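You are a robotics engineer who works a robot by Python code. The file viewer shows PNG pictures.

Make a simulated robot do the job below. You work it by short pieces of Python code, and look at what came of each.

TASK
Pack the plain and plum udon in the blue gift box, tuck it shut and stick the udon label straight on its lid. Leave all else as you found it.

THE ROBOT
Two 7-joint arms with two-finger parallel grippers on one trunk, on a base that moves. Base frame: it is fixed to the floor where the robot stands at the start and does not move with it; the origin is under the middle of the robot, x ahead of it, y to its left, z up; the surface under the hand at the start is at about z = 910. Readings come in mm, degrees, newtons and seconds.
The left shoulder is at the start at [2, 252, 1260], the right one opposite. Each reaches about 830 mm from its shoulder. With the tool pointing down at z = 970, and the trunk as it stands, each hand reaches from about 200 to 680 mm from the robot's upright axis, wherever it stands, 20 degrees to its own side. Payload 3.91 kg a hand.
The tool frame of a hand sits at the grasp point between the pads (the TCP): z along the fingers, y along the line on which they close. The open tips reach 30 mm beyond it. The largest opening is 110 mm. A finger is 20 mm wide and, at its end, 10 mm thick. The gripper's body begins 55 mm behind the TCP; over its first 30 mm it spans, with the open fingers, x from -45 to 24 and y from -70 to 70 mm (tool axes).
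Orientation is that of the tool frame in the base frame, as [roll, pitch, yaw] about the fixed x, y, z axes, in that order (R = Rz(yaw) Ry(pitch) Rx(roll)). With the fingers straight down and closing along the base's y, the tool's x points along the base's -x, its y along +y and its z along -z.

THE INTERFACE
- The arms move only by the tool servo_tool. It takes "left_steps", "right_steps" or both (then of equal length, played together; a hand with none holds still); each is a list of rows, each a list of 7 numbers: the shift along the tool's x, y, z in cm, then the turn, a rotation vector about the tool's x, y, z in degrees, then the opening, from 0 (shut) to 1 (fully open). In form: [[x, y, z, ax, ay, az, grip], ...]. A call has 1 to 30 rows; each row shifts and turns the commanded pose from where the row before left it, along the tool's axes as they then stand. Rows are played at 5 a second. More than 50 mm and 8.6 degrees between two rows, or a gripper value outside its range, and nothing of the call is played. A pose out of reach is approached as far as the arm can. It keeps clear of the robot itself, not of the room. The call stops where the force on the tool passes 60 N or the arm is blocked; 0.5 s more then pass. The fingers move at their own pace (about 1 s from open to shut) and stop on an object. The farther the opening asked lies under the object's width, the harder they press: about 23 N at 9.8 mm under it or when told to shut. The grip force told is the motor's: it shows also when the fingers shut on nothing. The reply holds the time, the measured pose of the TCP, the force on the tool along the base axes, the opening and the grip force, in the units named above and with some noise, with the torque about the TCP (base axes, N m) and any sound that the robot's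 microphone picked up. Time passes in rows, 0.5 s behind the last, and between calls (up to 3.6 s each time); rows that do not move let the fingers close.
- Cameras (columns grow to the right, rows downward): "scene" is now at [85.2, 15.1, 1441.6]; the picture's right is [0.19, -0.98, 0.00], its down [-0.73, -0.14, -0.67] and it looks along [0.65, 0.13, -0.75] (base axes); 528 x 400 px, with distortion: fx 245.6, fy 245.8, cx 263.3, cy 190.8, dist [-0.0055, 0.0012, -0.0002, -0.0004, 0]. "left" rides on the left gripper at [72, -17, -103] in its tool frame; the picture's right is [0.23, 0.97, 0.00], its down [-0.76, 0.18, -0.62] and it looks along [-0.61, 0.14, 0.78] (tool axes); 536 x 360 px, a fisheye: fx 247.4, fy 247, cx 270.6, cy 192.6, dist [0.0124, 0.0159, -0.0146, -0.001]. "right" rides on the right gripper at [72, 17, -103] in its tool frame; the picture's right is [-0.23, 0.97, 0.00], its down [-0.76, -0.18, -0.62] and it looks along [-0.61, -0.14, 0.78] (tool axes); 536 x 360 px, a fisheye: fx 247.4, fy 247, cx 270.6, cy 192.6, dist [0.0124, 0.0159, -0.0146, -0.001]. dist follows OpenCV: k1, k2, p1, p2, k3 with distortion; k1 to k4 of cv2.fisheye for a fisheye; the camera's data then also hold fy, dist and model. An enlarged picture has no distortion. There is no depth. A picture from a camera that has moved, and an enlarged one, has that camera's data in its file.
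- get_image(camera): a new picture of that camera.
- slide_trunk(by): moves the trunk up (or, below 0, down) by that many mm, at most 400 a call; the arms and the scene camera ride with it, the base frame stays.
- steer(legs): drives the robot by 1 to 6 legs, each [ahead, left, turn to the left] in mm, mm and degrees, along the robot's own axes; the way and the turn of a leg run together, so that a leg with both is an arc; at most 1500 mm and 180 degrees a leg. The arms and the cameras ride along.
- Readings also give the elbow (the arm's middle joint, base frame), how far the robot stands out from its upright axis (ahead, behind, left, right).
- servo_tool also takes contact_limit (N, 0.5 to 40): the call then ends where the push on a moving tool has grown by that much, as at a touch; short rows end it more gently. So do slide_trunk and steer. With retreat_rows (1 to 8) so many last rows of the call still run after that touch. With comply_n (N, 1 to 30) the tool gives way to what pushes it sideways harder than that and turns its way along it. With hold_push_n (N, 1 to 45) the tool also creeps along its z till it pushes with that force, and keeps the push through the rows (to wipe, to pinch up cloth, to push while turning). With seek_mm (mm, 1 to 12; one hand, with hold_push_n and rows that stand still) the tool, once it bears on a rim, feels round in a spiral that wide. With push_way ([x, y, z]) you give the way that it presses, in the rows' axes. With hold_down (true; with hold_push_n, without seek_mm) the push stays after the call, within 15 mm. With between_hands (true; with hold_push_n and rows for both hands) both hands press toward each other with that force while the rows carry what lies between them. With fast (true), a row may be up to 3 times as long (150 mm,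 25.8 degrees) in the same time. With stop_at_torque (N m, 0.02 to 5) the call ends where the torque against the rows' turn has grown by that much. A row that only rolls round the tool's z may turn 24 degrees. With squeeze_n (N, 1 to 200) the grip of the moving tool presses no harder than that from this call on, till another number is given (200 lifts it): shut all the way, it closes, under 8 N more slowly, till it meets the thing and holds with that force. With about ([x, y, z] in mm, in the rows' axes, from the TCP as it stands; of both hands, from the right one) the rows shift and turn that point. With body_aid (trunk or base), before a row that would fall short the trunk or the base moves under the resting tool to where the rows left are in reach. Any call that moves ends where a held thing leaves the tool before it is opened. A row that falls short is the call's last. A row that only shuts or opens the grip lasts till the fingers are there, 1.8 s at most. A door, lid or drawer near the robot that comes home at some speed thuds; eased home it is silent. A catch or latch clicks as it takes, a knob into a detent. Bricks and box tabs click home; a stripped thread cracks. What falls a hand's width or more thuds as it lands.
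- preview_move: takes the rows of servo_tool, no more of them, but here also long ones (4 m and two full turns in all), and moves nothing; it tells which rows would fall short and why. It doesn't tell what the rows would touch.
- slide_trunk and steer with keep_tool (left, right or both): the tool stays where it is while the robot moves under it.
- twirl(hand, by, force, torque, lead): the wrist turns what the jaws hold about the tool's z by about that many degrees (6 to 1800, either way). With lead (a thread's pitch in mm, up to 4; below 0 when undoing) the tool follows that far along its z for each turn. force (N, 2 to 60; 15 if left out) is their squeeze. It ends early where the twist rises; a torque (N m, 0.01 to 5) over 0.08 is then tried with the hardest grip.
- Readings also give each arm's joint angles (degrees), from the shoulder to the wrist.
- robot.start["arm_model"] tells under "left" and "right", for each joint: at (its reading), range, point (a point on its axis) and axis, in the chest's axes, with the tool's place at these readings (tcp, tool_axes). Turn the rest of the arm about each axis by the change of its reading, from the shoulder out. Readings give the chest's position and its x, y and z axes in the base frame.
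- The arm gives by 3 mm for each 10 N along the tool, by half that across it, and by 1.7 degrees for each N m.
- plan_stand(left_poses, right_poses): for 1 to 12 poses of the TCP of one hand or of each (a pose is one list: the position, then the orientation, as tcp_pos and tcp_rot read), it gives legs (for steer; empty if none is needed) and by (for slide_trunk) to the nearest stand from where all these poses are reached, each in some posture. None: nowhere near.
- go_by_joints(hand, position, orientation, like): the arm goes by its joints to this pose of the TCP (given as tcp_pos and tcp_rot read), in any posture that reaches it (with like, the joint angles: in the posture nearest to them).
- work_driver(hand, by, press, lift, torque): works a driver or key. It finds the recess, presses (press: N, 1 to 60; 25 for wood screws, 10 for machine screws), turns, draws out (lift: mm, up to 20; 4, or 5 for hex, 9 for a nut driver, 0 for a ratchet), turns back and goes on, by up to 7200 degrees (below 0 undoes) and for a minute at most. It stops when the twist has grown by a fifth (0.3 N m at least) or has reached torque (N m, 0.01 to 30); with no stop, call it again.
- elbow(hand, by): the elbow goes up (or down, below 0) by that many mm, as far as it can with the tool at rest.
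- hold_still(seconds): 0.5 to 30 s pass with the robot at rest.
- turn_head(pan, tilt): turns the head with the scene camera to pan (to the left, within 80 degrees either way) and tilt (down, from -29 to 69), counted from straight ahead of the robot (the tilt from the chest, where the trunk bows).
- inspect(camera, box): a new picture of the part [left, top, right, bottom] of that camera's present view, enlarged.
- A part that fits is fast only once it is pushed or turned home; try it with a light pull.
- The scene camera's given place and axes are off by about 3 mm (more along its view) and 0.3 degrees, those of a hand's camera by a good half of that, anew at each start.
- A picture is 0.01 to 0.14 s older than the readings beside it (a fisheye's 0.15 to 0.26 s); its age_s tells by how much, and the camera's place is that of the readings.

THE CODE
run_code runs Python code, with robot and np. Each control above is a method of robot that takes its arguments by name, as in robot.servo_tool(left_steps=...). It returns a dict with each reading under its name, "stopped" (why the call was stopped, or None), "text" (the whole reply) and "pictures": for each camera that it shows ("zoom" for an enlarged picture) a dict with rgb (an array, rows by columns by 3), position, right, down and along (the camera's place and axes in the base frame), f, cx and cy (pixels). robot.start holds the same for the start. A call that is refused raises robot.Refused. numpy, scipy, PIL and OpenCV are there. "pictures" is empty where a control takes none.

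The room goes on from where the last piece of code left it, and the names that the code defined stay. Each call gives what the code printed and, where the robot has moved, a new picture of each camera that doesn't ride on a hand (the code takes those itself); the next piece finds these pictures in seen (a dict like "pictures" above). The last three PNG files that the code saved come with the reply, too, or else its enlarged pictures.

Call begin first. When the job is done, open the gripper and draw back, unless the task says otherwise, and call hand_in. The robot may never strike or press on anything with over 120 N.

Request:
begin()

```text
The code runs in /workdir/runs/start0.
clock: 0.0
left_tcp_pos: [424.0, 271.1, 1208.7]
left_tcp_rot: [-179.9, -0.2, 179.9]
left_ft_force: [-0.2, 0.9, -0.7]
left_ft_torque: [0.0, -0.01, 0.02]
left_width: 110.1
left_finger_force: 0.1
left_joint angles: [104.2, 50.6, -75.4, 103.3, 99.7, -108.5, 54.9]
left_elbow: [232.2, 490.0, 1295.9]
right_tcp_pos: [360.1, -64.9, 1155.8]
right_tcp_rot: [180.0, 0.1, -180.0]
right_ft_force: [0.0, 0.4, 0.1]
right_ft_torque: [0.01, 0.0, 0.0]
right_width: 110.0
right_finger_force: 0.0
right_joint angles: [145.4, 12.7, -130.3, 110.8, -46.8, 57.1, -112.8]
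right_elbow: [236.7, -304.4, 1492.8]
trunk travel left (down, up): [-514.0, 0.0]
robot x, y, heading: [-1.5, -0.9, -0.1]
stands out: [476.0, 280.0, 565.0, 371.0]
chest position: [-17.1, -0.0, 1262.3]
chest axes: [[0.9929, 0.0, -0.1193], [0.0, 1.0, 0.0], [0.1193, 0.0, 0.9929]]
head pan, tilt: [11.0, 48.2]
at 0 s; pictures: scene
```

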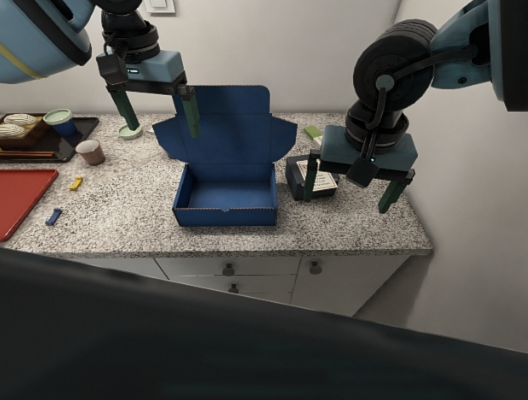

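```python
from PIL import Image
import cv2
def save(p,name,scale=1):
    im=Image.fromarray(np.asarray(p['rgb']).astype(np.uint8))
    if scale!=1: im=im.resize((int(im.width*scale),int(im.height*scale)),Image.LANCZOS)
    im.save(name)
print(robot.start.keys())
print(robot.start['arm_model'])
r=robot.get_image(camera='left'); print(r['text']); save(r['pictures']['left'],'l.png',2)
r=robot.get_image(camera='right'); save(r['pictures']['right'],'r.png',2)
r=robot.get_image(camera='scene'); save(r['pictures']['scene'],'s.png',2)
print({k:v for k,v in r['pictures']['scene'].items() if k!='rgb'})
```

```text
dict_keys(['stopped', 'text', 'clock', 'left_tcp_pos', 'left_tcp_rot', 'left_ft_force', 'left_ft_torque', 'left_width', 'left_finger_force', 'left_joint angles', 'left_elbow', 'right_tcp_pos', 'right_tcp_rot', 'right_ft_force', 'right_ft_torque', 'right_width', 'right_finger_force', 'right_joint angles', 'right_elbow', 'trunk travel left (down, up)', 'robot x, y, heading', 'stands out', 'chest position', 'chest axes', 'head pan, tilt', 'pictures', 'arm_model'])
{'left': {'at': [104.16, 50.62, -75.36, 103.31, 99.7, -108.51, 54.92], 'range': [[-66.0, 170.0], [-23.0, 147.0], [-147.0, 147.0], [2.0, 144.0], [-164.0, 164.0], [-115.0, 115.0], [-172.0, 172.0]], 'point': [[20.0, 182.0, 0.0], [20.0, 252.0, 0.0], [81.4, 329.2, 15.5], [244.7, 490.8, 64.5], [316.7, 432.9, 109.4], [422.0, 271.0, 188.9], [428.5, 270.9, 134.3]], 'axis': [[0.0, -1.0, 0.0], [-0.2445, 0.0, 0.9696], [-0.6152, -0.7729, -0.1552], [0.426, -0.1603, -0.8904], [-0.5039, 0.7753, -0.3807], [-0.8124, -0.5751, -0.0958], [-0.1181, 0.0014, 0.993]], 'slides': [False, False, False, False, False, False, False], 'tcp': [444.5, 270.7, 0.2], 'tool_axes': [[-0.993, -0.0004, -0.1181], [-0.0003, 1.0, -0.0014], [0.1181, -0.0014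, -0.993]]}, 'right': {'at': [145.38, 12.71, -130.28, 110.8, -46.79, 57.13, -112.85], 'range': [[-66.0, 170.0], [-23.0, 147.0], [-147.0, 147.0], [2.0, 144.0], [-164.0, 164.0], [-115.0, 115.0], [-172.0, 172.0]], 'point': [[20.0, -182.0, 0.0], [20.0, -252.0, 0.0], [75.3, -274.0, 80.2], [223.3, -302.9, 260.3], [283.8, -225.1, 231.3], [365.2, -63.4, 127.0], [371.8, -63.4, 72.4]], 'axis': [[0.0, -1.0, 0.0], [0.823, 0.0, -0.5681], [0.5542, -0.22, 0.8028], [-0.547, 0.6308, 0.5504], [0.3898, 0.7738, -0.4994], [-0.9145, 0.3891, -0.1108], [0.1204, 0.0002, -0.9927]], 'slides': [False, False, False, False, False, False, False], 'tcp': [388.1, -63.4, -61.7], 'tool_axes': [[-0.9927, 0.001, -0.1204], [0.0009, 1.0, 0.0003], [0.1204, 0.0002, -0.9927]]}}
taken
{'position': array([  85.2,   15.1, 1441.6]), 'right': array([ 0.1916, -0.9815,  0.    ]), 'down': array([-0.7317, -0.1429, -0.6664]), 'along': array([ 0.6541,  0.1277, -0.7456]), 'f': 245.6, 'cx': 263.3, 'cy': 190.8, 'fy': 245.8, 'dist': array([-0.0055,  0.0012, -0.0002, -0.0004,  0.    ]), 'model': 'radial', 'age_s': 0.048}
at 0 s; pictures: l.png, r.png, s.png
```

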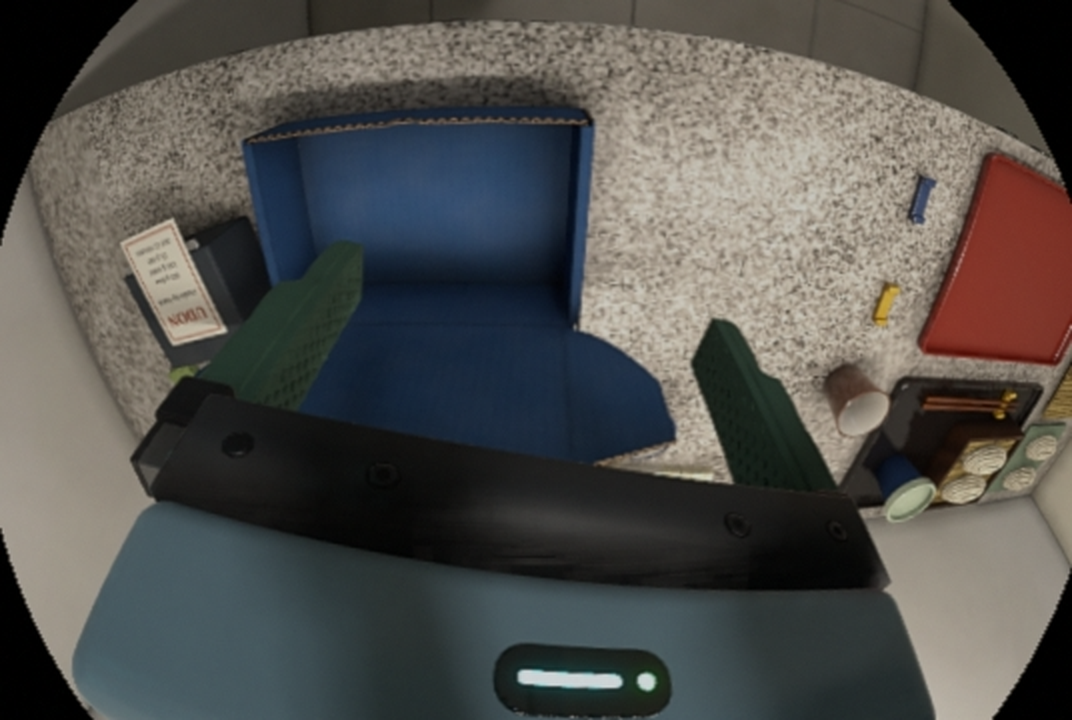

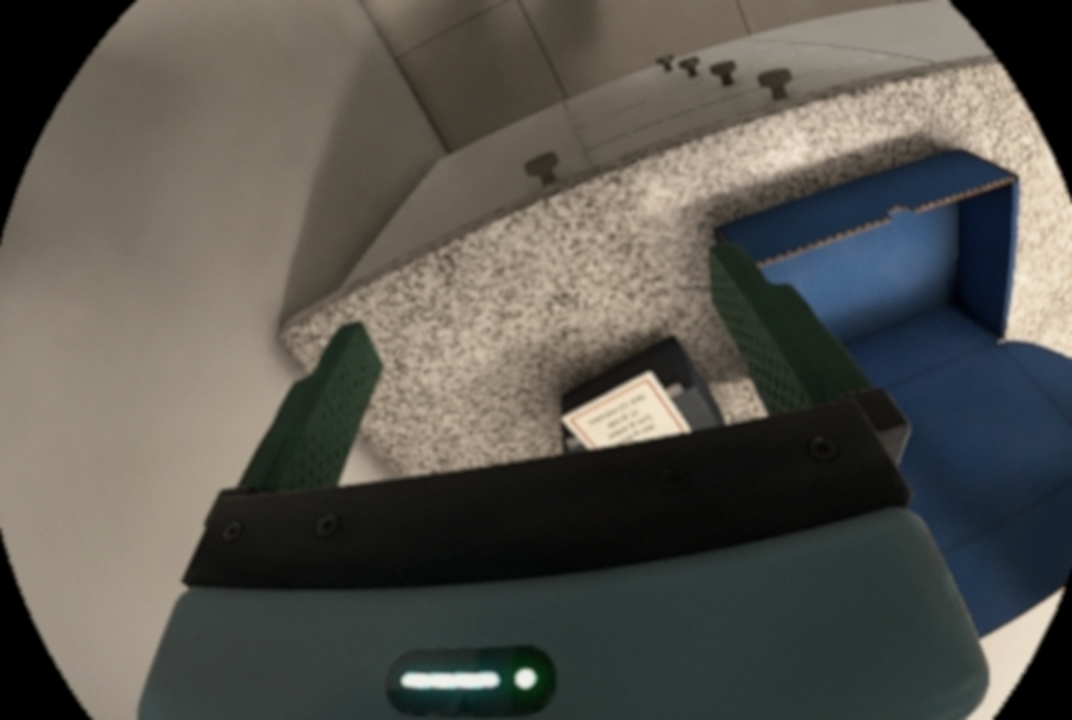

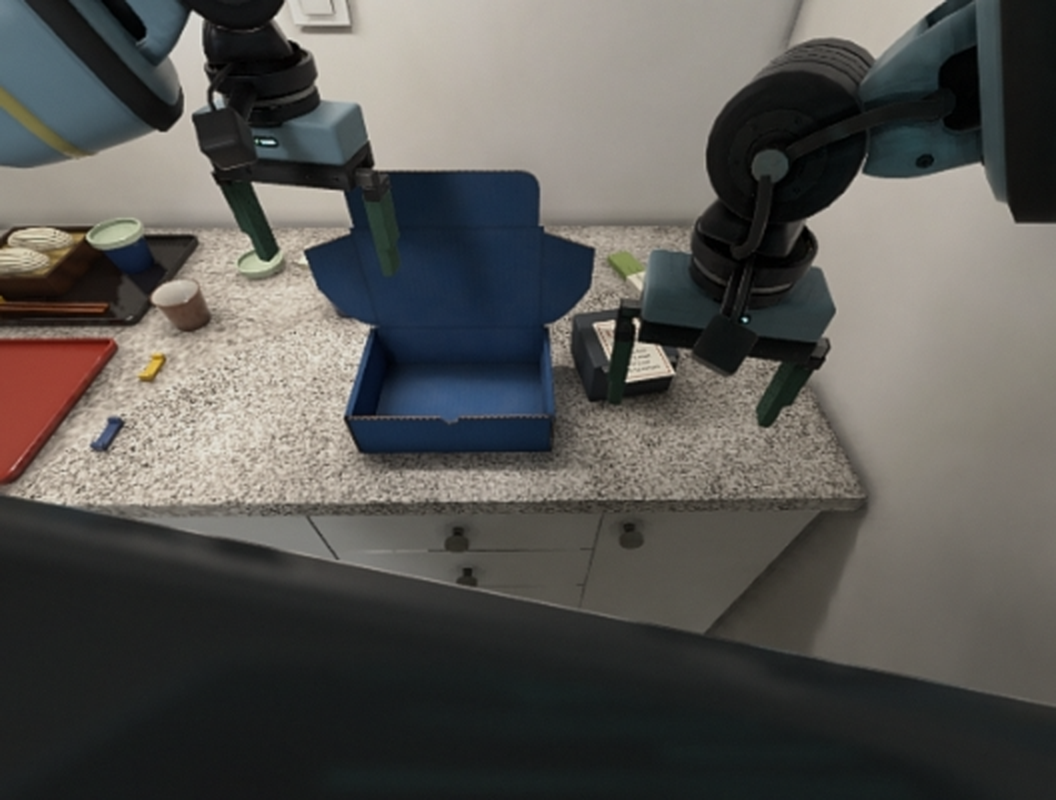

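```python
r=robot.inspect(camera='scene',box=[140,70,360,240]); save(r['pictures']['zoom'],'z1.png'); print(r['text']); print({k:v for k,v in r['pictures']['zoom'].items() if k!='rgb'}, r['pictures']['zoom']['rgb'].shape)
r=robot.turn_head(pan=50,tilt=35); print(r['text']); save(r['pictures']['scene'],'s.png',2)
```

```text
2.35 times; it has an f, cx and cy of its own
{'position': array([  85.2,   15.1, 1441.6]), 'right': array([ 0.1916, -0.9815,  0.    ]), 'down': array([-0.7317, -0.1429, -0.6664]), 'along': array([ 0.6541,  0.1277, -0.7456]), 'f': 576.3, 'cx': 295.1, 'cy': 283.6, 'age_s': 0.048} (399, 528, 3)
clock: 1.4
left_tcp_pos: [424.1, 271.1, 1208.7]
left_tcp_rot: [-179.9, -0.2, 179.9]
left_ft_force: [-0.4, -0.3, -0.1]
left_ft_torque: [-0.01, 0.01, 0.0]
left_width: 110.1
left_finger_force: 0.0
left_joint angles: [104.2, 50.6, -75.4, 103.3, 99.7, -108.5, 54.9]
left_elbow: [232.2, 490.0, 1295.9]
right_tcp_pos: [360.1, -64.9, 1155.8]
right_tcp_rot: [180.0, 0.1, -180.0]
right_ft_force: [0.2, -0.1, -0.7]
right_ft_torque: [0.0, 0.0, 0.02]
right_width: 110.0
right_finger_force: 0.1
right_joint angles: [145.4, 12.7, -130.3, 110.8, -46.8, 57.1, -112.8]
right_elbow: [236.7, -304.4, 1492.8]
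trunk travel left (down, up): [-514.0, 0.0]
robot x, y, heading: [-1.5, -0.9, -0.1]
stands out: [476.0, 280.0, 565.0, 371.0]
chest position: [-17.0, -0.0, 1262.3]
chest axes: [[0.9929, 0.0, -0.1193], [0.0, 1.0, 0.0], [0.1193, 0.0, 0.9929]]
head pan, tilt: [50.0, 35.0]
Traceback (most recent call last):
  File "code2", line 3, in <module>
    r=robot.turn_head(pan=50,tilt=35); print(r['text']); save(r['pictures']['scene'],'s.png',2)
                                                              ~~~~~~~~~~~~~^^^^^^^^^
KeyError: 'scene'
at 1 s; pictures: scene, z1.png
```

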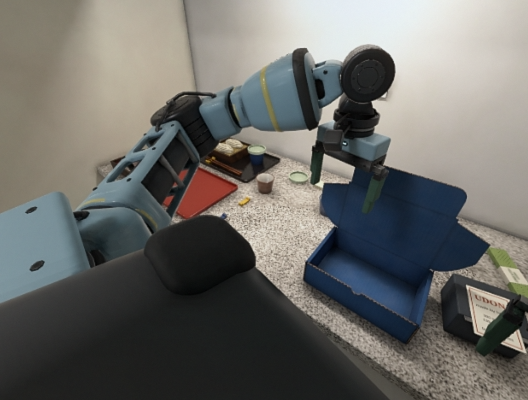

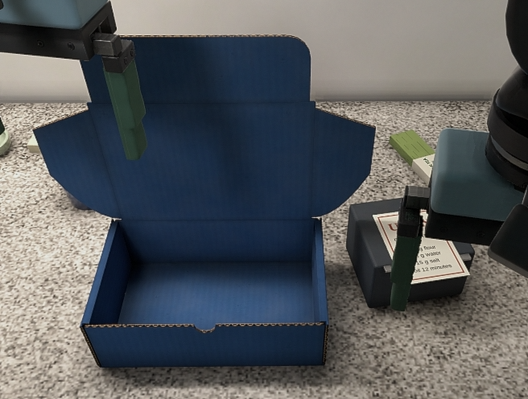

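```python
from scipy.spatial.transform import Rotation as Rot
np.set_printoptions(precision=1,suppress=True)
def ray(p,u,v):
    m=p.get('model')
    K=np.array([[p['f'],0,p['cx']],[0,p.get('fy',p['f']),p['cy']],[0,0,1.]])
    pt=np.array([[[u,v]]],float)
    if m is None or 'dist' not in p:
        x=(u-p['cx'])/p['f']; y=(v-p['cy'])/p.get('fy',p['f']); d=np.array([x,y,1.])
    elif m=='radial':
        x,y=cv2.undistortPoints(pt,K,np.array(p['dist']))[0,0]; d=np.array([x,y,1.])
    else:
        xd=(u-p['cx'])/p['f']; yd=(v-p['cy'])/p['fy']; td=np.hypot(xd,yd); k=p['dist']; t=td
        for i in range(20):
            t=td/(1+k[0]*t**2+k[1]*t**4+k[2]*t**6+k[3]*t**8)
        d=np.array([np.sin(t)*xd/max(td,1e-9),np.sin(t)*yd/max(td,1e-9),np.cos(t)])
    d=d[0]*np.array(p['right'])+d[1]*np.array(p['down'])+d[2]*np.array(p['along'])
    return np.array(p['position'],float),d/np.linalg.norm(d)
def onz(p,u,v,z):
    o,d=ray(p,u,v); return o+d*(z-o[2])/d[2]
def proj(p,P):
    P=np.atleast_2d(np.array(P,float))-np.array(p['position'])
    c=np.stack([P@p['right'],P@p['down'],P@p['along']],1)
    m=p.get('model')
    if m is None or 'dist' not in p:
        return np.stack([p['cx']+p['f']*c[:,0]/c[:,2],p['cy']+p.get('fy',p['f'])*c[:,1]/c[:,2]],1)
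    if m=='radial':
        K=np.array([[p['f'],0,p['cx']],[0,p['fy'],p['cy']],[0,0,1.]])
        return cv2.projectPoints(c,np.zeros(3),np.zeros(3),K,np.array(p['dist']))[0][:,0]
    rr=np.hypot(c[:,0],c[:,1]); t=np.arctan2(rr,c[:,2]); k=p['dist']
    td=t*(1+k[0]*t**2+k[1]*t**4+k[2]*t**6+k[3]*t**8)
    return np.stack([p['cx']+p['f']*td*c[:,0]/np.maximum(rr,1e-9),p['cy']+p['fy']*td*c[:,1]/np.maximum(rr,1e-9)],1)
def tri(obs):
    A=np.zeros((3,3));b=np.zeros(3);rs=[]
    for p,u,v in obs:
        o,d=ray(p,u,v); M=np.eye(3)-np.outer(d,d); A+=M;b+=M@o; rs.append((o,M))
    X=np.linalg.solve(A,b)
    return X,[round(float(np.linalg.norm(M@(X-o))),1) for o,M in rs]
S0=robot.start['pictures']['scene']
print(robot.start['pictures'].keys())
for n,(u,v) in dict(edgeL=(60,254.5),edgeR=(430,248),backL=(100,113.5),backR=(345,113),boxFL=(180,226),boxFR=(276,225)).items():
    print(n,onz(S0,u,v,910))
r=robot.get_image(camera='left'); L0=r['pictures']['left']; print({k:v for k,v in L0.items() if k!='rgb'})
R0=robot.get_image(camera='right')['pictures']['right']
r=robot.inspect(camera='scene',box=[90,120,330,240]); save(r['pictures']['zoom'],'z1.png',2)
r=robot.inspect(camera='scene',box=[400,220,528,380]); save(r['pictures']['zoom'],'z2.png',2)
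r=robot.inspect(camera='left',box=[380,60,536,280]); save(r['pictures']['zoom'],'z3.png',2)
```

```text
dict_keys(['scene', 'right', 'left'])
edgeL [261.5 538.7 910. ]
edgeR [ 447.2 -323.6  910. ]
backL [836.4 835.2 910. ]
backR [1029.9 -138.1  910. ]
boxFL [391.3 293.3 910. ]
boxFR [441.7  51.3 910. ]
{'position': array([ 351.4,  253.1, 1313.4]), 'right': array([-0.2,  1. , -0. ]), 'down': array([0.8, 0.2, 0.6]), 'along': array([ 0.6,  0.1, -0.8]), 'f': 247.4, 'cx': 270.6, 'cy': 192.6, 'fy': 247.0, 'dist': array([ 0.,  0., -0., -0.]), 'model': 'fisheye', 'age_s': 0.181}
at 1 s; pictures: z1.png, z2.png, z3.png
```

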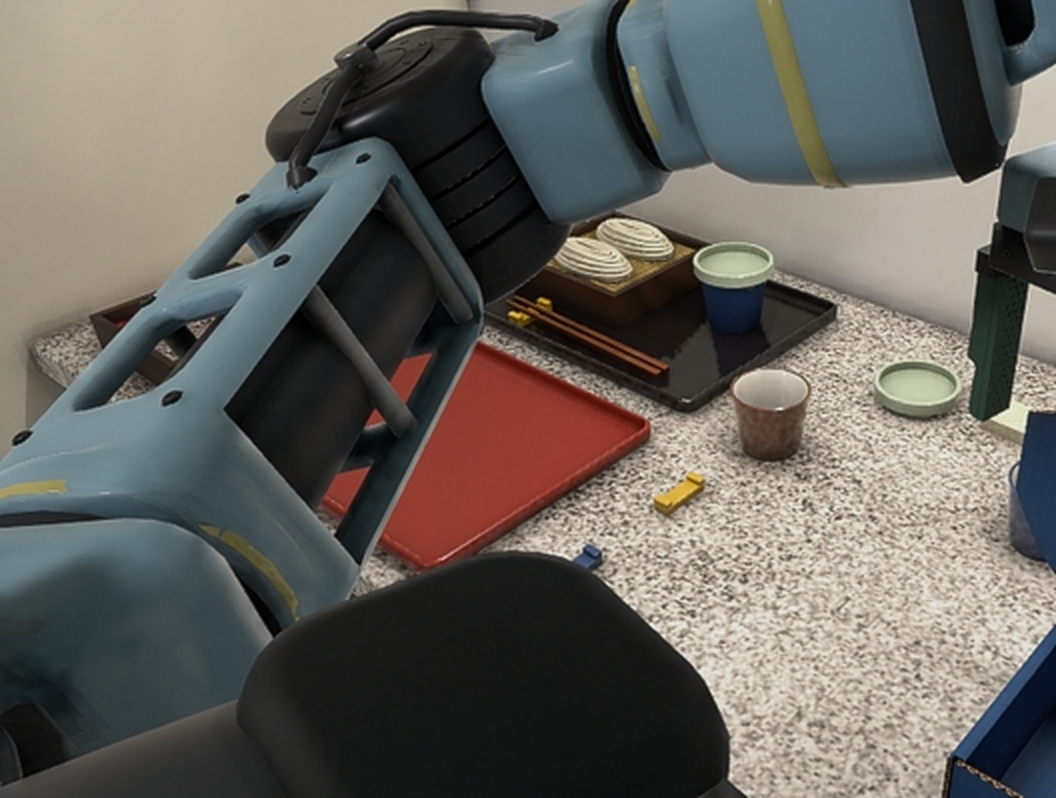

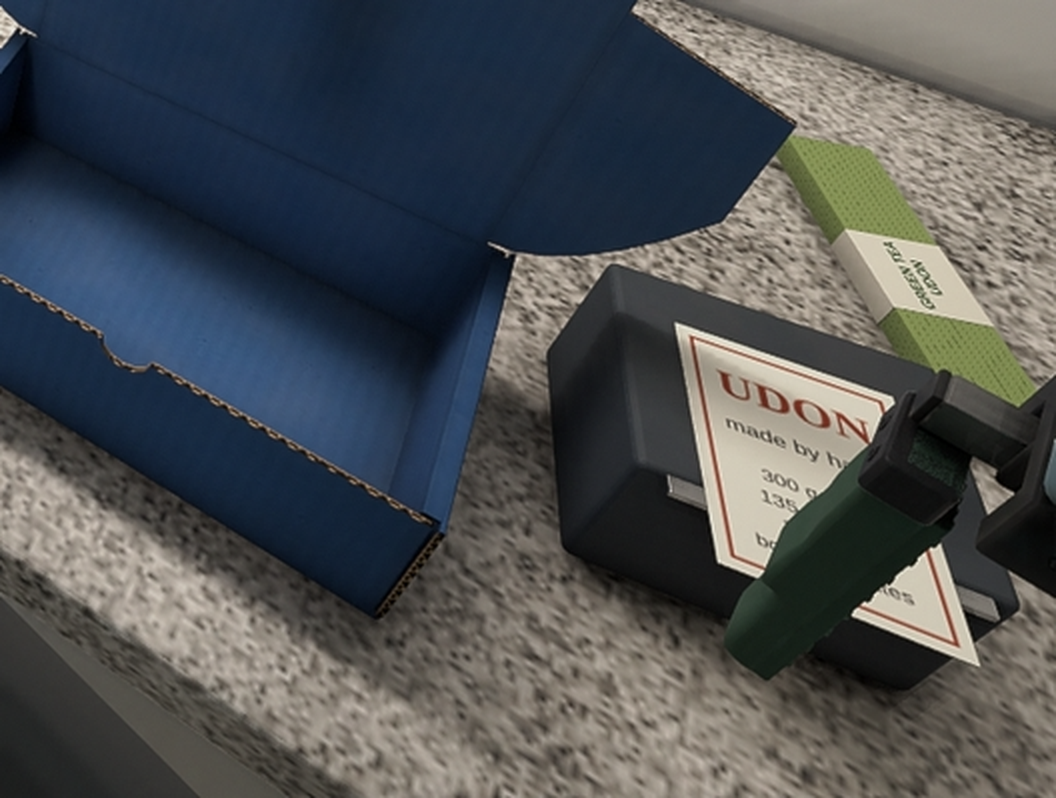

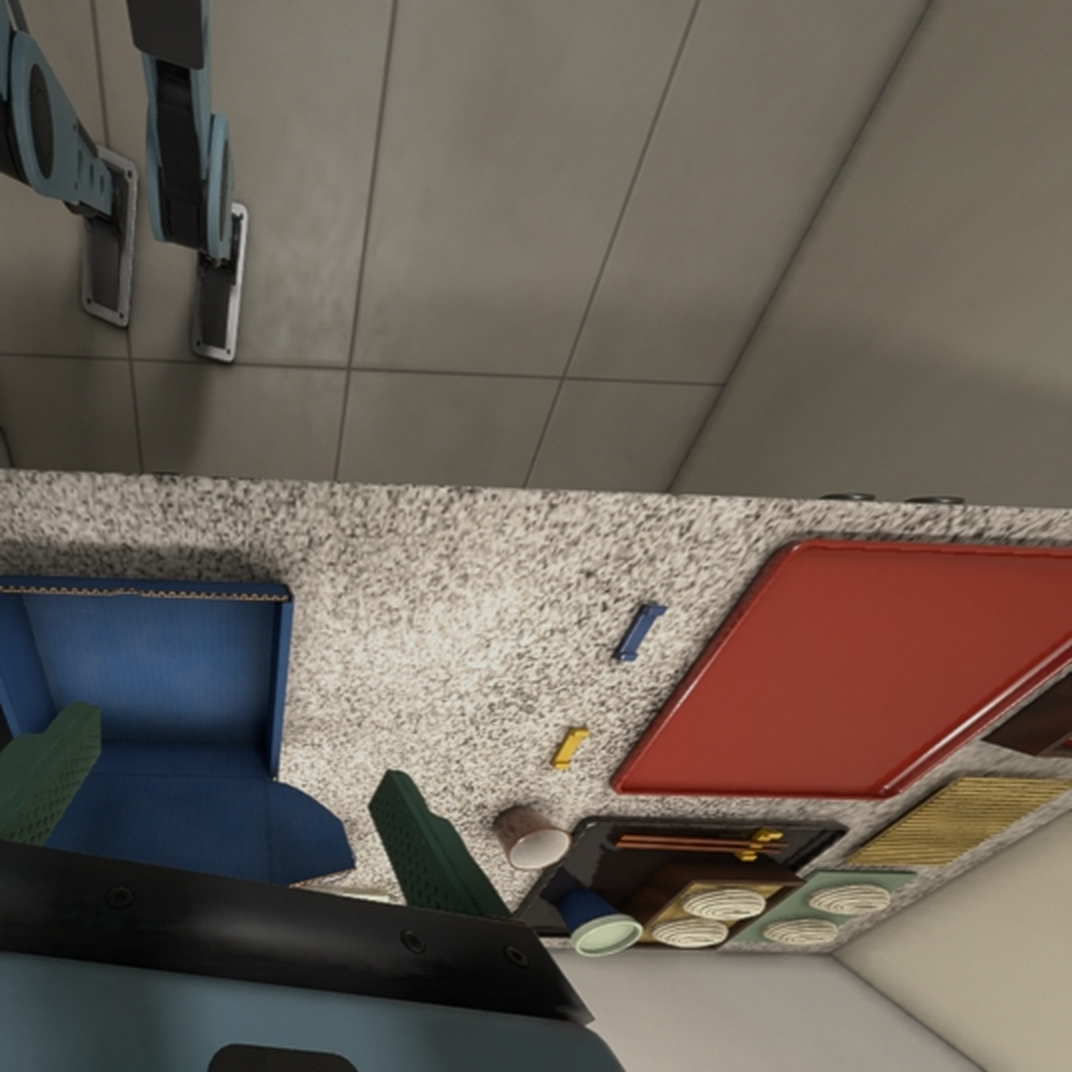

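```python
TH=np.radians(12.1); RC=Rot.from_euler('z',TH).as_matrix()   # counter frame -> base
def toC(P): return RC.T@np.array(P,float)
def toB(P): return RC@np.array(P,float)
def camC(p):
    q=dict(p)
    for k in ('position','right','down','along'): q[k]=toC(p[k])
    return q
last={}
GR={'left':1.0,'right':1.0}
def upd(r):
    for k,v in r.items():
        if k not in('pictures',): last[k]=v
    return r
def pose(h):
    return toC(last[h+'_tcp_pos']), RC.T@Rot.from_euler('xyz',last[h+'_tcp_rot'],degrees=True).as_matrix()
def refresh(): return upd(robot.hold_still(seconds=0.5))
def st(h=None):
    for hh in ([h] if h else ['left','right']):
        P,R=pose(hh)
        print(hh,'P',P,'z',np.round(R[:,2],2).tolist(),'y',np.round(R[:,1],2).tolist(),'F',toC(last[hh+'_ft_force']),'w',last[hh+'_width'],'gf',last[hh+'_finger_force'],'elb',toC(last[hh+'_elbow']),'q',last[hh+'_joint angles'])
    if last.get('stopped'): print('STOPPED:',last['stopped'])
    for l in last.get('text','').split('\n'):
        if l.split(':')[0] not in last or 'sound' in l.lower(): print('  >',l)
def Rzy(z,y):
    z=np.array(z,float);z/=np.linalg.norm(z);y=np.array(y,float);y=y-z*(y@z);y/=np.linalg.norm(y)
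    return np.stack([np.cross(y,z),y,z],1)
def rz(a): return Rot.from_euler('z',a,degrees=True).as_matrix()
def ry(a): return Rot.from_euler('y',a,degrees=True).as_matrix()
def rx(a): return Rot.from_euler('x',a,degrees=True).as_matrix()
RD=Rzy([0,0,-1],[0,1,0])
def down(yaw=0,tilt=0):
    # tilt>0: fingers point forward (along the yaw direction)
    return rz(yaw)@ry(-tilt)@RD
def seg(P0,R0,P1,R1,g,step=30,ast=7,n=None):
    rv=Rot.from_matrix(R0.T@R1).as_rotvec(); d=np.array(P1,float)-P0
    if n is None: n=max(1,int(np.ceil(max(np.linalg.norm(d)/step,np.degrees(np.linalg.norm(rv))/ast)-1e-6)))
    rows=[];R=R0.copy();dR=Rot.from_rotvec(rv/n).as_matrix()
    for i in range(n):
        rows.append([*(R.T@d/n/10),*np.degrees(rv/n),g]);R=R@dR
    return [[float(x) for x in r] for r in rows]
def mkrows(h,wps,step=30,ast=7):
    P,R=pose(h);rows=[];g=GR[h]
    for w in wps:
        P1=P if w[0] is None else np.array(w[0],float); R1=R if len(w)<2 or w[1] is None else w[1]
        if len(w)>2 and w[2] is not None: g=w[2]
        rows+=seg(P,R,P1,R1,g,step,ast);P,R=P1,R1
    return rows
def play(h,rows,**kw):
    for i in range(0,len(rows),30):
        r=upd(robot.servo_tool(**{h+'_steps':rows[i:i+30]},**kw)); GR[h]=rows[i:i+30][-1][6]
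        if r['stopped']: break
    return r
def path(h,wps,step=30,ast=7,quiet=False,**kw):
    r=play(h,mkrows(h,wps,step,ast),**kw)
    if not quiet or r['stopped']: st(h)
    return r
def mv(h,P=None,R=None,g=None,**kw): return path(h,[(P,R,g)],**kw)
def grip(h,g,n=1,**kw):
    r=play(h,[[0,0,0,0,0,0,g]]*n,**kw); st(h); return r
def prev(h,wps,step=30,ast=7):
    rows=mkrows(h,wps,step,ast)
    if len(rows)>30: rows=mkrows(h,wps,200,40)
    print(robot.preview_move(**{h+'_steps':rows})['text'])
def pic(c,name=None,scale=2,flip=False):
    p=camC(robot.get_image(camera=c)['pictures'][c])
    if name: save(p,name,scale)
    return p
def zoom(c,box,name=None,scale=2):
    p=camC(robot.inspect(camera=c,box=[int(b) for b in box])['pictures']['zoom'])
    if name: save(p,name,scale)
    return p
def base():
    x,y,hd=last['robot x, y, heading']; print('base',toC([x,y,0])[:2],'hd',round(hd-12.1,1),'out',last['stands out'],'trunk',last['trunk travel left (down, up)'],'chest',toC(last['chest position']))
S0=camC(S0);L0=camC(L0);R0=camC(R0)
refresh();st();base()
print('wall corner',onz(S0,433,248,910),onz(S0,400,185,910))
r=upd(robot.steer(legs=[[-20,100,12.1]]));st();base()
upd(robot.turn_head(pan=0,tilt=42))
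```

```text
left P [ 471.4  176.2 1208.7] z [-0.0, -0.0, -1.0] y [0.21, 0.98, -0.0] F [-0.1  0.5  0.5] w 110.1 gf 0.0 elb [ 329.8  430.4 1295.9] q [104.2, 50.6, -75.4, 103.3, 99.7, -108.5, 54.9]
right P [ 338.5 -138.9 1155.8] z [0.0, -0.0, -1.0] y [0.21, 0.98, 0.0] F [ 0.1 -0.  -0.2] w 110.0 gf 0.0 elb [ 167.6 -347.3 1492.8] q [145.4, 12.7, -130.3, 110.8, -46.8, 57.1, -112.8]
base [-1.7 -0.6] hd -12.2 out [476.0, 280.0, 565.0, 371.0] trunk [-514.0, 0.0] chest [ -16.7    3.6 1262.3]
wall corner [ 369.3 -417.4  910. ] [ 577.1 -418.5  910. ]
left P [ 414.5  371.4 1210.2] z [-0.0, -0.0, -1.0] y [0.0, 1.0, -0.0] F [0.4 0.9 0.6] w 110.1 gf 0.0 elb [ 223.9  593.1 1296. ] q [104.2, 50.6, -75.4, 103.3, 99.7, -108.5, 54.9]
right P [ 351.2   36.2 1155.6] z [-0.0, -0.0, -1.0] y [0.0, 1.0, -0.0] F [-0.5  0.8 -0.8] w 110.0 gf 0.0 elb [ 225.9 -204.2 1492.8] q [145.4, 12.7, -130.3, 110.8, -46.8, 57.1, -112.8]
base [-11.6 100.1] hd -0.1 out [475.0, 280.0, 565.0, 370.0] trunk [-514.0, 0.0] chest [ -28.   101.2 1261.9]
at 5 s; pictures: scene
```

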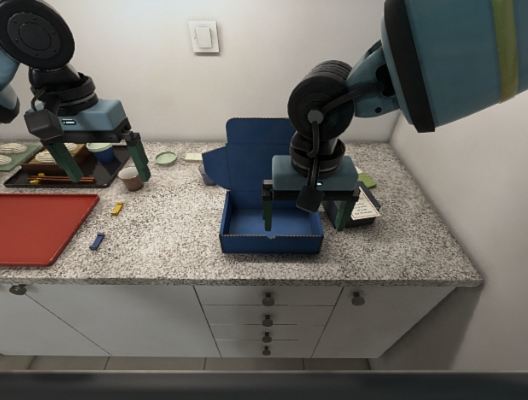

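```python
mv('right',[330,-150,1200],down())
S1=pic('scene')
Z1=zoom('scene',[180,100,400,270],'z1.png')
prev('left',[([650,371,1280],down(-40))])
prev('left',[([700,371,1250],down(-70))])
```

```text
right P [ 334.8 -100.1 1189.2] z [0.0, 0.0, -1.0] y [-0.0, 1.0, 0.0] F [ 1.  -0.2  0. ] w 110.0 gf 0.1 elb [ 175.9 -362.3 1441.4] q [145.6, 43.3, -124.3, 122.2, -60.2, 75.3, -115.7]
STOPPED: stopped in row 7 (right hand): the arm was blocked (forearm on something outside); the commanded pose is now the measured one
left hand would fall short: row 8, 9 (row 8: the arm is stretched; short by 18.0 mm and 3.0 degrees; no clear posture reaches the last pose from here; it does with the base 100.0 mm ahead and 0.0 to the left; it does with the tool turned by [9.0, -29.0, 0.0] degrees about the base axes; with body_aid the robot looks for a place from which the rows are in reach)
left hand would fall short: row 8, 9, 10, 11 (row 8: the arm is stretched; short by 7.0 mm and 2.0 degrees; no clear posture reaches the last pose from here; it does with the base 200.0 mm ahead and 0.0 to the left; with body_aid the robot looks for a place from which the rows are in reach)
at 7 s; pictures: scene, z1.png
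```

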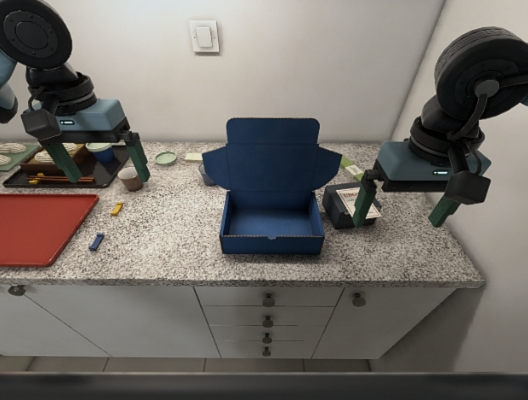

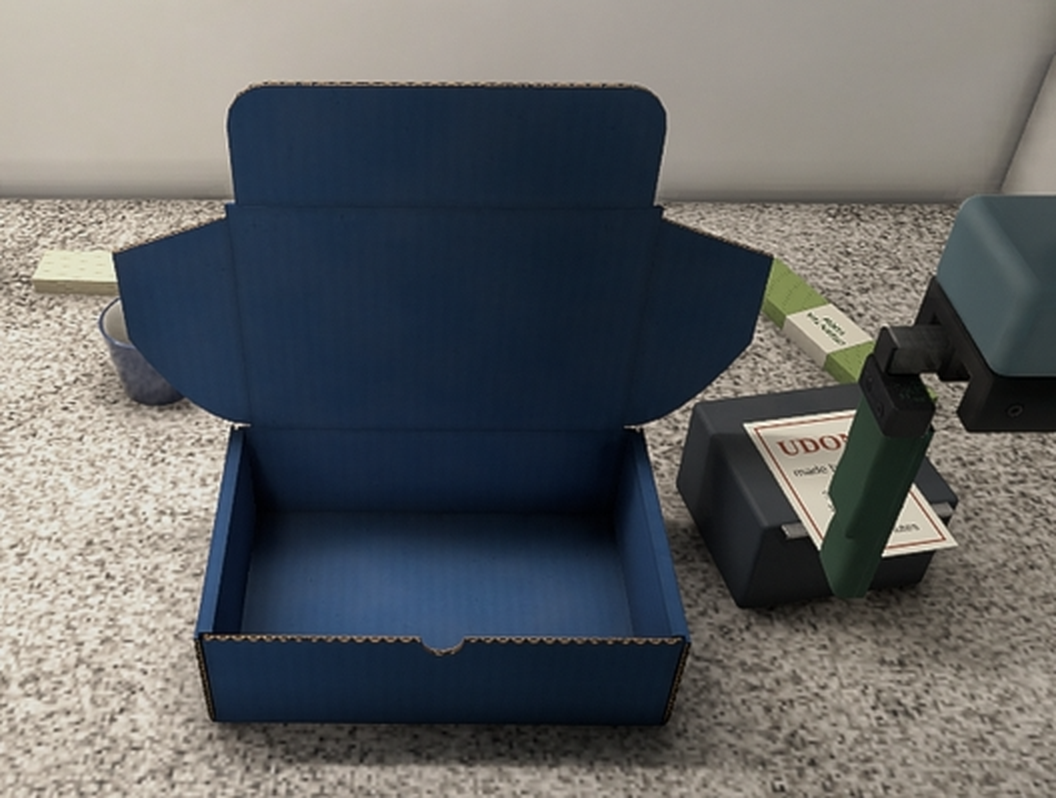

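```python
mv('right',[345,-40,1190],down())
r=upd(robot.steer(legs=[[0,130,0]]));st();base()
S2=pic('scene')
Z2=zoom('scene',[200,100,420,270],'z1.png')
```

```text
right P [ 344.3  -42.4 1189. ] z [0.01, -0.0, -1.0] y [-0.0, 1.0, -0.0] F [ 0.5 -0.5 -0.4] w 110.0 gf 0.0 elb [ 212.4 -311.2 1456.5] q [143.7, 32.8, -121.1, 117.5, -57.2, 72.3, -111.3]
left P [ 415.8  501.9 1209.2] z [-0.0, -0.0, -1.0] y [0.0, 1.0, -0.0] F [ 0.4  0.2 -0.6] w 110.1 gf 0.0 elb [ 227.6  722.5 1293.8] q [105.2, 50.8, -74.6, 104.0, 100.1, -109.1, 55.5]
right P [ 344.9   90.1 1188.9] z [0.01, -0.0, -1.0] y [0.0, 1.0, -0.0] F [ 0.7  0.9 -0.7] w 110.0 gf 0.0 elb [ 214.  -177.9 1456.2] q [143.6, 32.8, -121.0, 117.6, -57.2, 72.3, -111.3]
base [-11.5 230.5] hd -0.4 out [476.0, 280.0, 566.0, 485.0] trunk [-510.0, 4.0] chest [ -22.5  232.8 1260. ]
at 11 s; pictures: scene, z1.png
```

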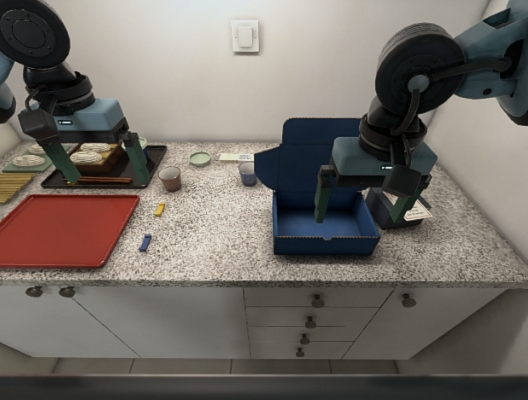

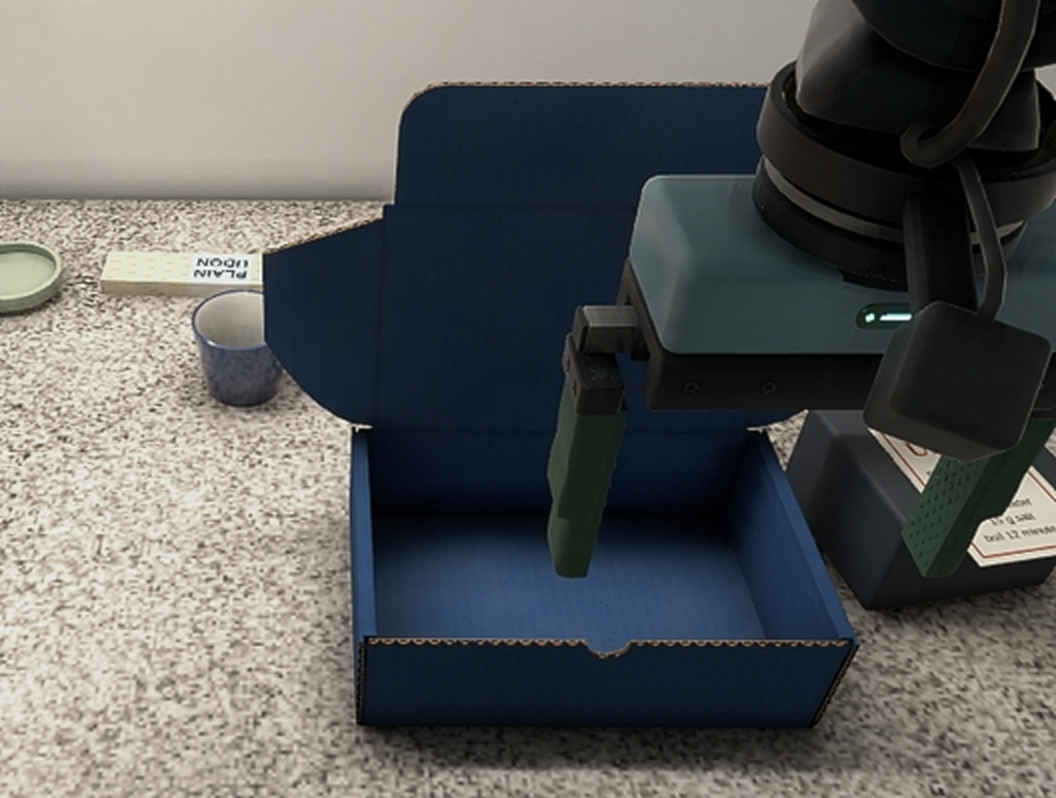

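```python
def T2(a,b,pa,pb,s=2): 
    return tri([(pa,(a[0]+.5)/s-.5,(a[1]+.5)/s-.5),(pb,(b[0]+.5)/s-.5,(b[1]+.5)/s-.5)])
def oz(p,u,v,z,s=2): return onz(p,(u+.5)/s-.5,(v+.5)/s-.5,z)
def pj(p,P,s=2): return (proj(p,P)+.5)*s-.5
for n,a,b in [('FL bot',(212,721),(358,724)),('FR bot',(668,723),(820,726)),('FL top',(195,634),(359,640)),('FR top',(691,638),(858,642)),('BL top',(231,428),(352,428)),('BR top',(645,430),(768,431)),('lid TL',(226,205),(384,206)),('flapL tip',(113,254),(263,255)),('flapL low',(126,338),(266,339)),('notch',(443,655),(608,659)),('plain',(33,282),(101,283)),('tuck top',(255,84),(428,84))]:
    print(n,*T2(a,b,Z1,Z2),oz(Z1,*a,910))
print('wall',oz(Z1,100,200,910),oz(Z1,1000,200,910))
print('cup',oz(Z2,240,404,910))
```

```text
FL bot [443.7 205.2 911. ] [0.2, 0.2] [444.1 205.4 910. ]
FR bot [437.6 -40.5 918.1] [0.0, 0.0] [443.  -42.7 910. ]
FL top [447.3 206.7 980.9] [0.6, 0.6] [503.1 222.5 910. ]
FR top [446.2 -44.  979.9] [0.3, 0.3] [500.4 -65.9 910. ]
BL top [603.2 205.6 982. ] [0.5, 0.5] [682.1 221.4 910. ]
BR top [601.9 -45.  981.1] [0.0, 0.0] [680.4 -67.4 910. ]
lid TL [ 603.9  193.1 1135.7] [0.1, 0.1] [977.8 258.5 910. ]
flapL tip [ 602.1  255.9 1106.9] [0.0, 0.0] [899.6 344.3 910. ]
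flapL low [ 593.3  255.3 1057.6] [0.2, 0.2] [784.6 312.9 910. ]
notch [441.3  81.3 972.4] [0.2, 0.2] [488.2  78.5 910. ]
plain [844.2 396.  920.2] [0.0, 0.0] [858.8 401.6 910. ]
tuck top [ 614.6  174.  1197. ] [0.0, 0.0] [1217.8  255.6  910. ]
wall [986.1 372.1 910. ] [ 987.7 -433.5  910. ]
cup [709.2 280.4 910. ]
at 11 s; pictures: none, as the robot has not moved
```

```python
r=upd(robot.steer(legs=[[120,0,0.4]]));st();base()
prev('left',[([720,440,1220],down(-60))])
prev('left',[([740,400,1200],down(-60,15))])
```

```text
left P [ 532.2  505.6 1210.3] z [0.0, -0.0, -1.0] y [-0.0, 1.0, -0.0] F [ 0.1  0.1 -0.4] w 110.1 gf 0.0 elb [ 340.7  726.6 1295. ] q [105.2, 50.8, -74.6, 104.0, 100.1, -109.1, 55.5]
right P [ 463.7   91.1 1188.4] z [0.01, -0.0, -1.0] y [-0.01, 1.0, -0.0] F [0.4 0.5 0. ] w 110.0 gf 0.1 elb [ 335.4 -173.7 1456.4] q [143.7, 32.8, -121.0, 117.6, -57.2, 72.3, -111.3]
base [113.9 230.4] hd 0.3 out [474.0, 280.0, 565.0, 485.0] trunk [-510.0, 4.0] chest [  95.4  232.2 1259.1]
every row is in reach
every row is in reach
at 12 s; pictures: scene
```

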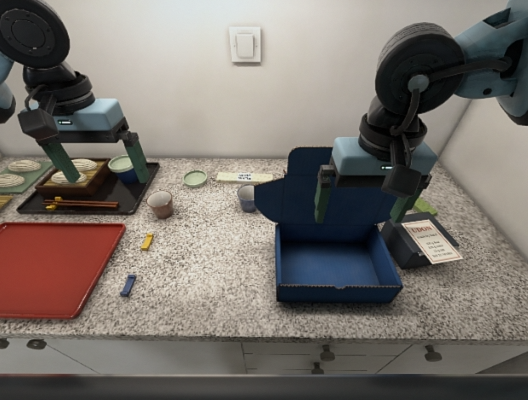

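```python
mv('left',[740,400,1200],down(-65,15))
refresh()
L1=pic('left','l.png')
```

```text
left P [ 739.9  401.5 1197.6] z [0.1, -0.23, -0.97] y [0.91, 0.42, -0.01] F [-0.1  0.9 -0.6] w 110.1 gf 0.0 elb [ 437.4  548.  1302. ] q [104.7, 15.9, -75.6, 42.5, 91.6, -94.1, -37.2]
at 16 s; pictures: scene, l.png
```

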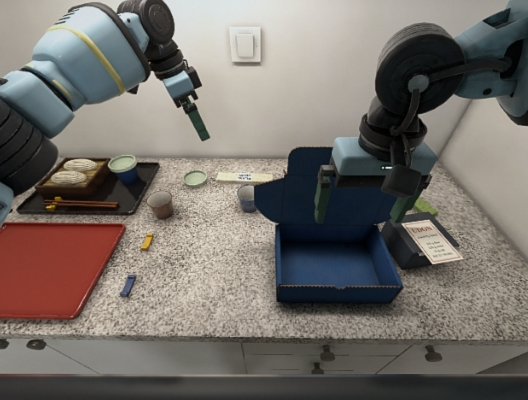

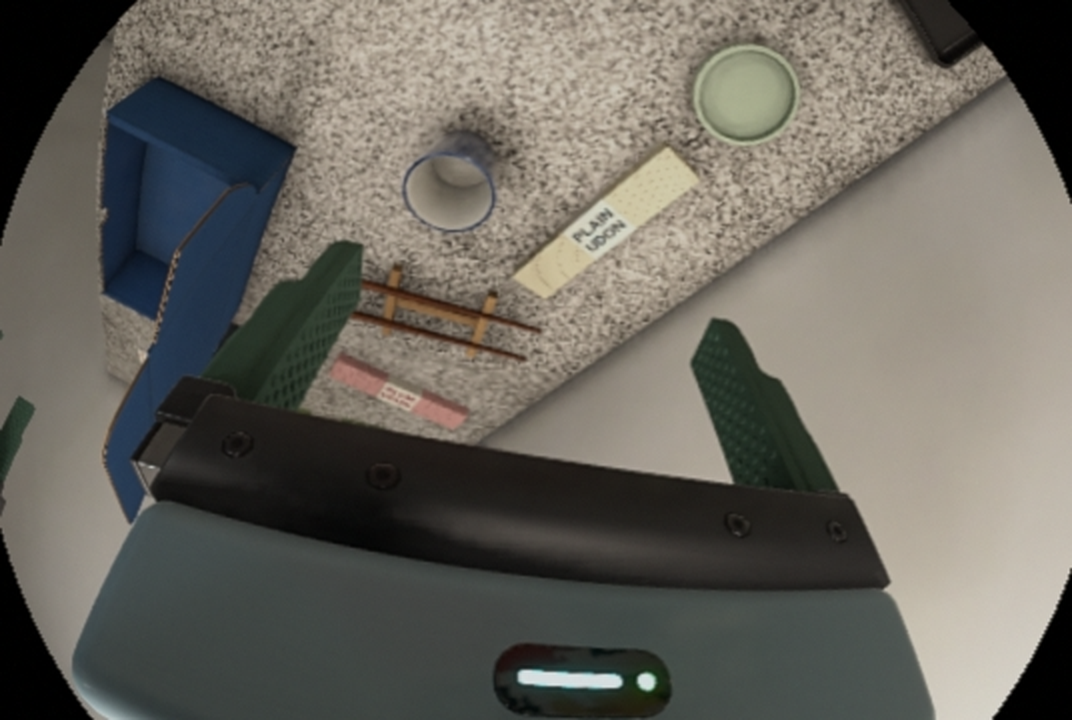

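```python
ZA=zoom('left',[150,110,290,230],'z1.png')
ZB=zoom('left',[240,55,370,165],'z2.png')
ZS=zoom('scene',[190,150,290,220],'z3.png')
for n,a in dict(p1=(513,277),p2=(546,298),p3=(700,180),p4=(669,148),m1=(331,380),m2=(340,355),m3=(468,412),m4=(457,430),ch1=(540,330),ch2=(525,358),cup=(450,191)).items(): print(n,oz(L1,*a,926))
```

```text
p1 [831.6 213.9 926. ]
p2 [871.8 213.  926. ]
p3 [882.2 398.7 926. ]
p4 [843.3 400.7 926. ]
m1 [744.4 -77.4 926. ]
m2 [737.2 -17.7 926. ]
m3 [918.6 -11.9 926. ]
m4 [930.4 -62.2 926. ]
ch1 [895.1 173.3 926. ]
ch2 [910.1 126.5 926. ]
cup [735.7 257.8 926. ]
at 16 s; pictures: z1.png, z2.png, z3.png
```

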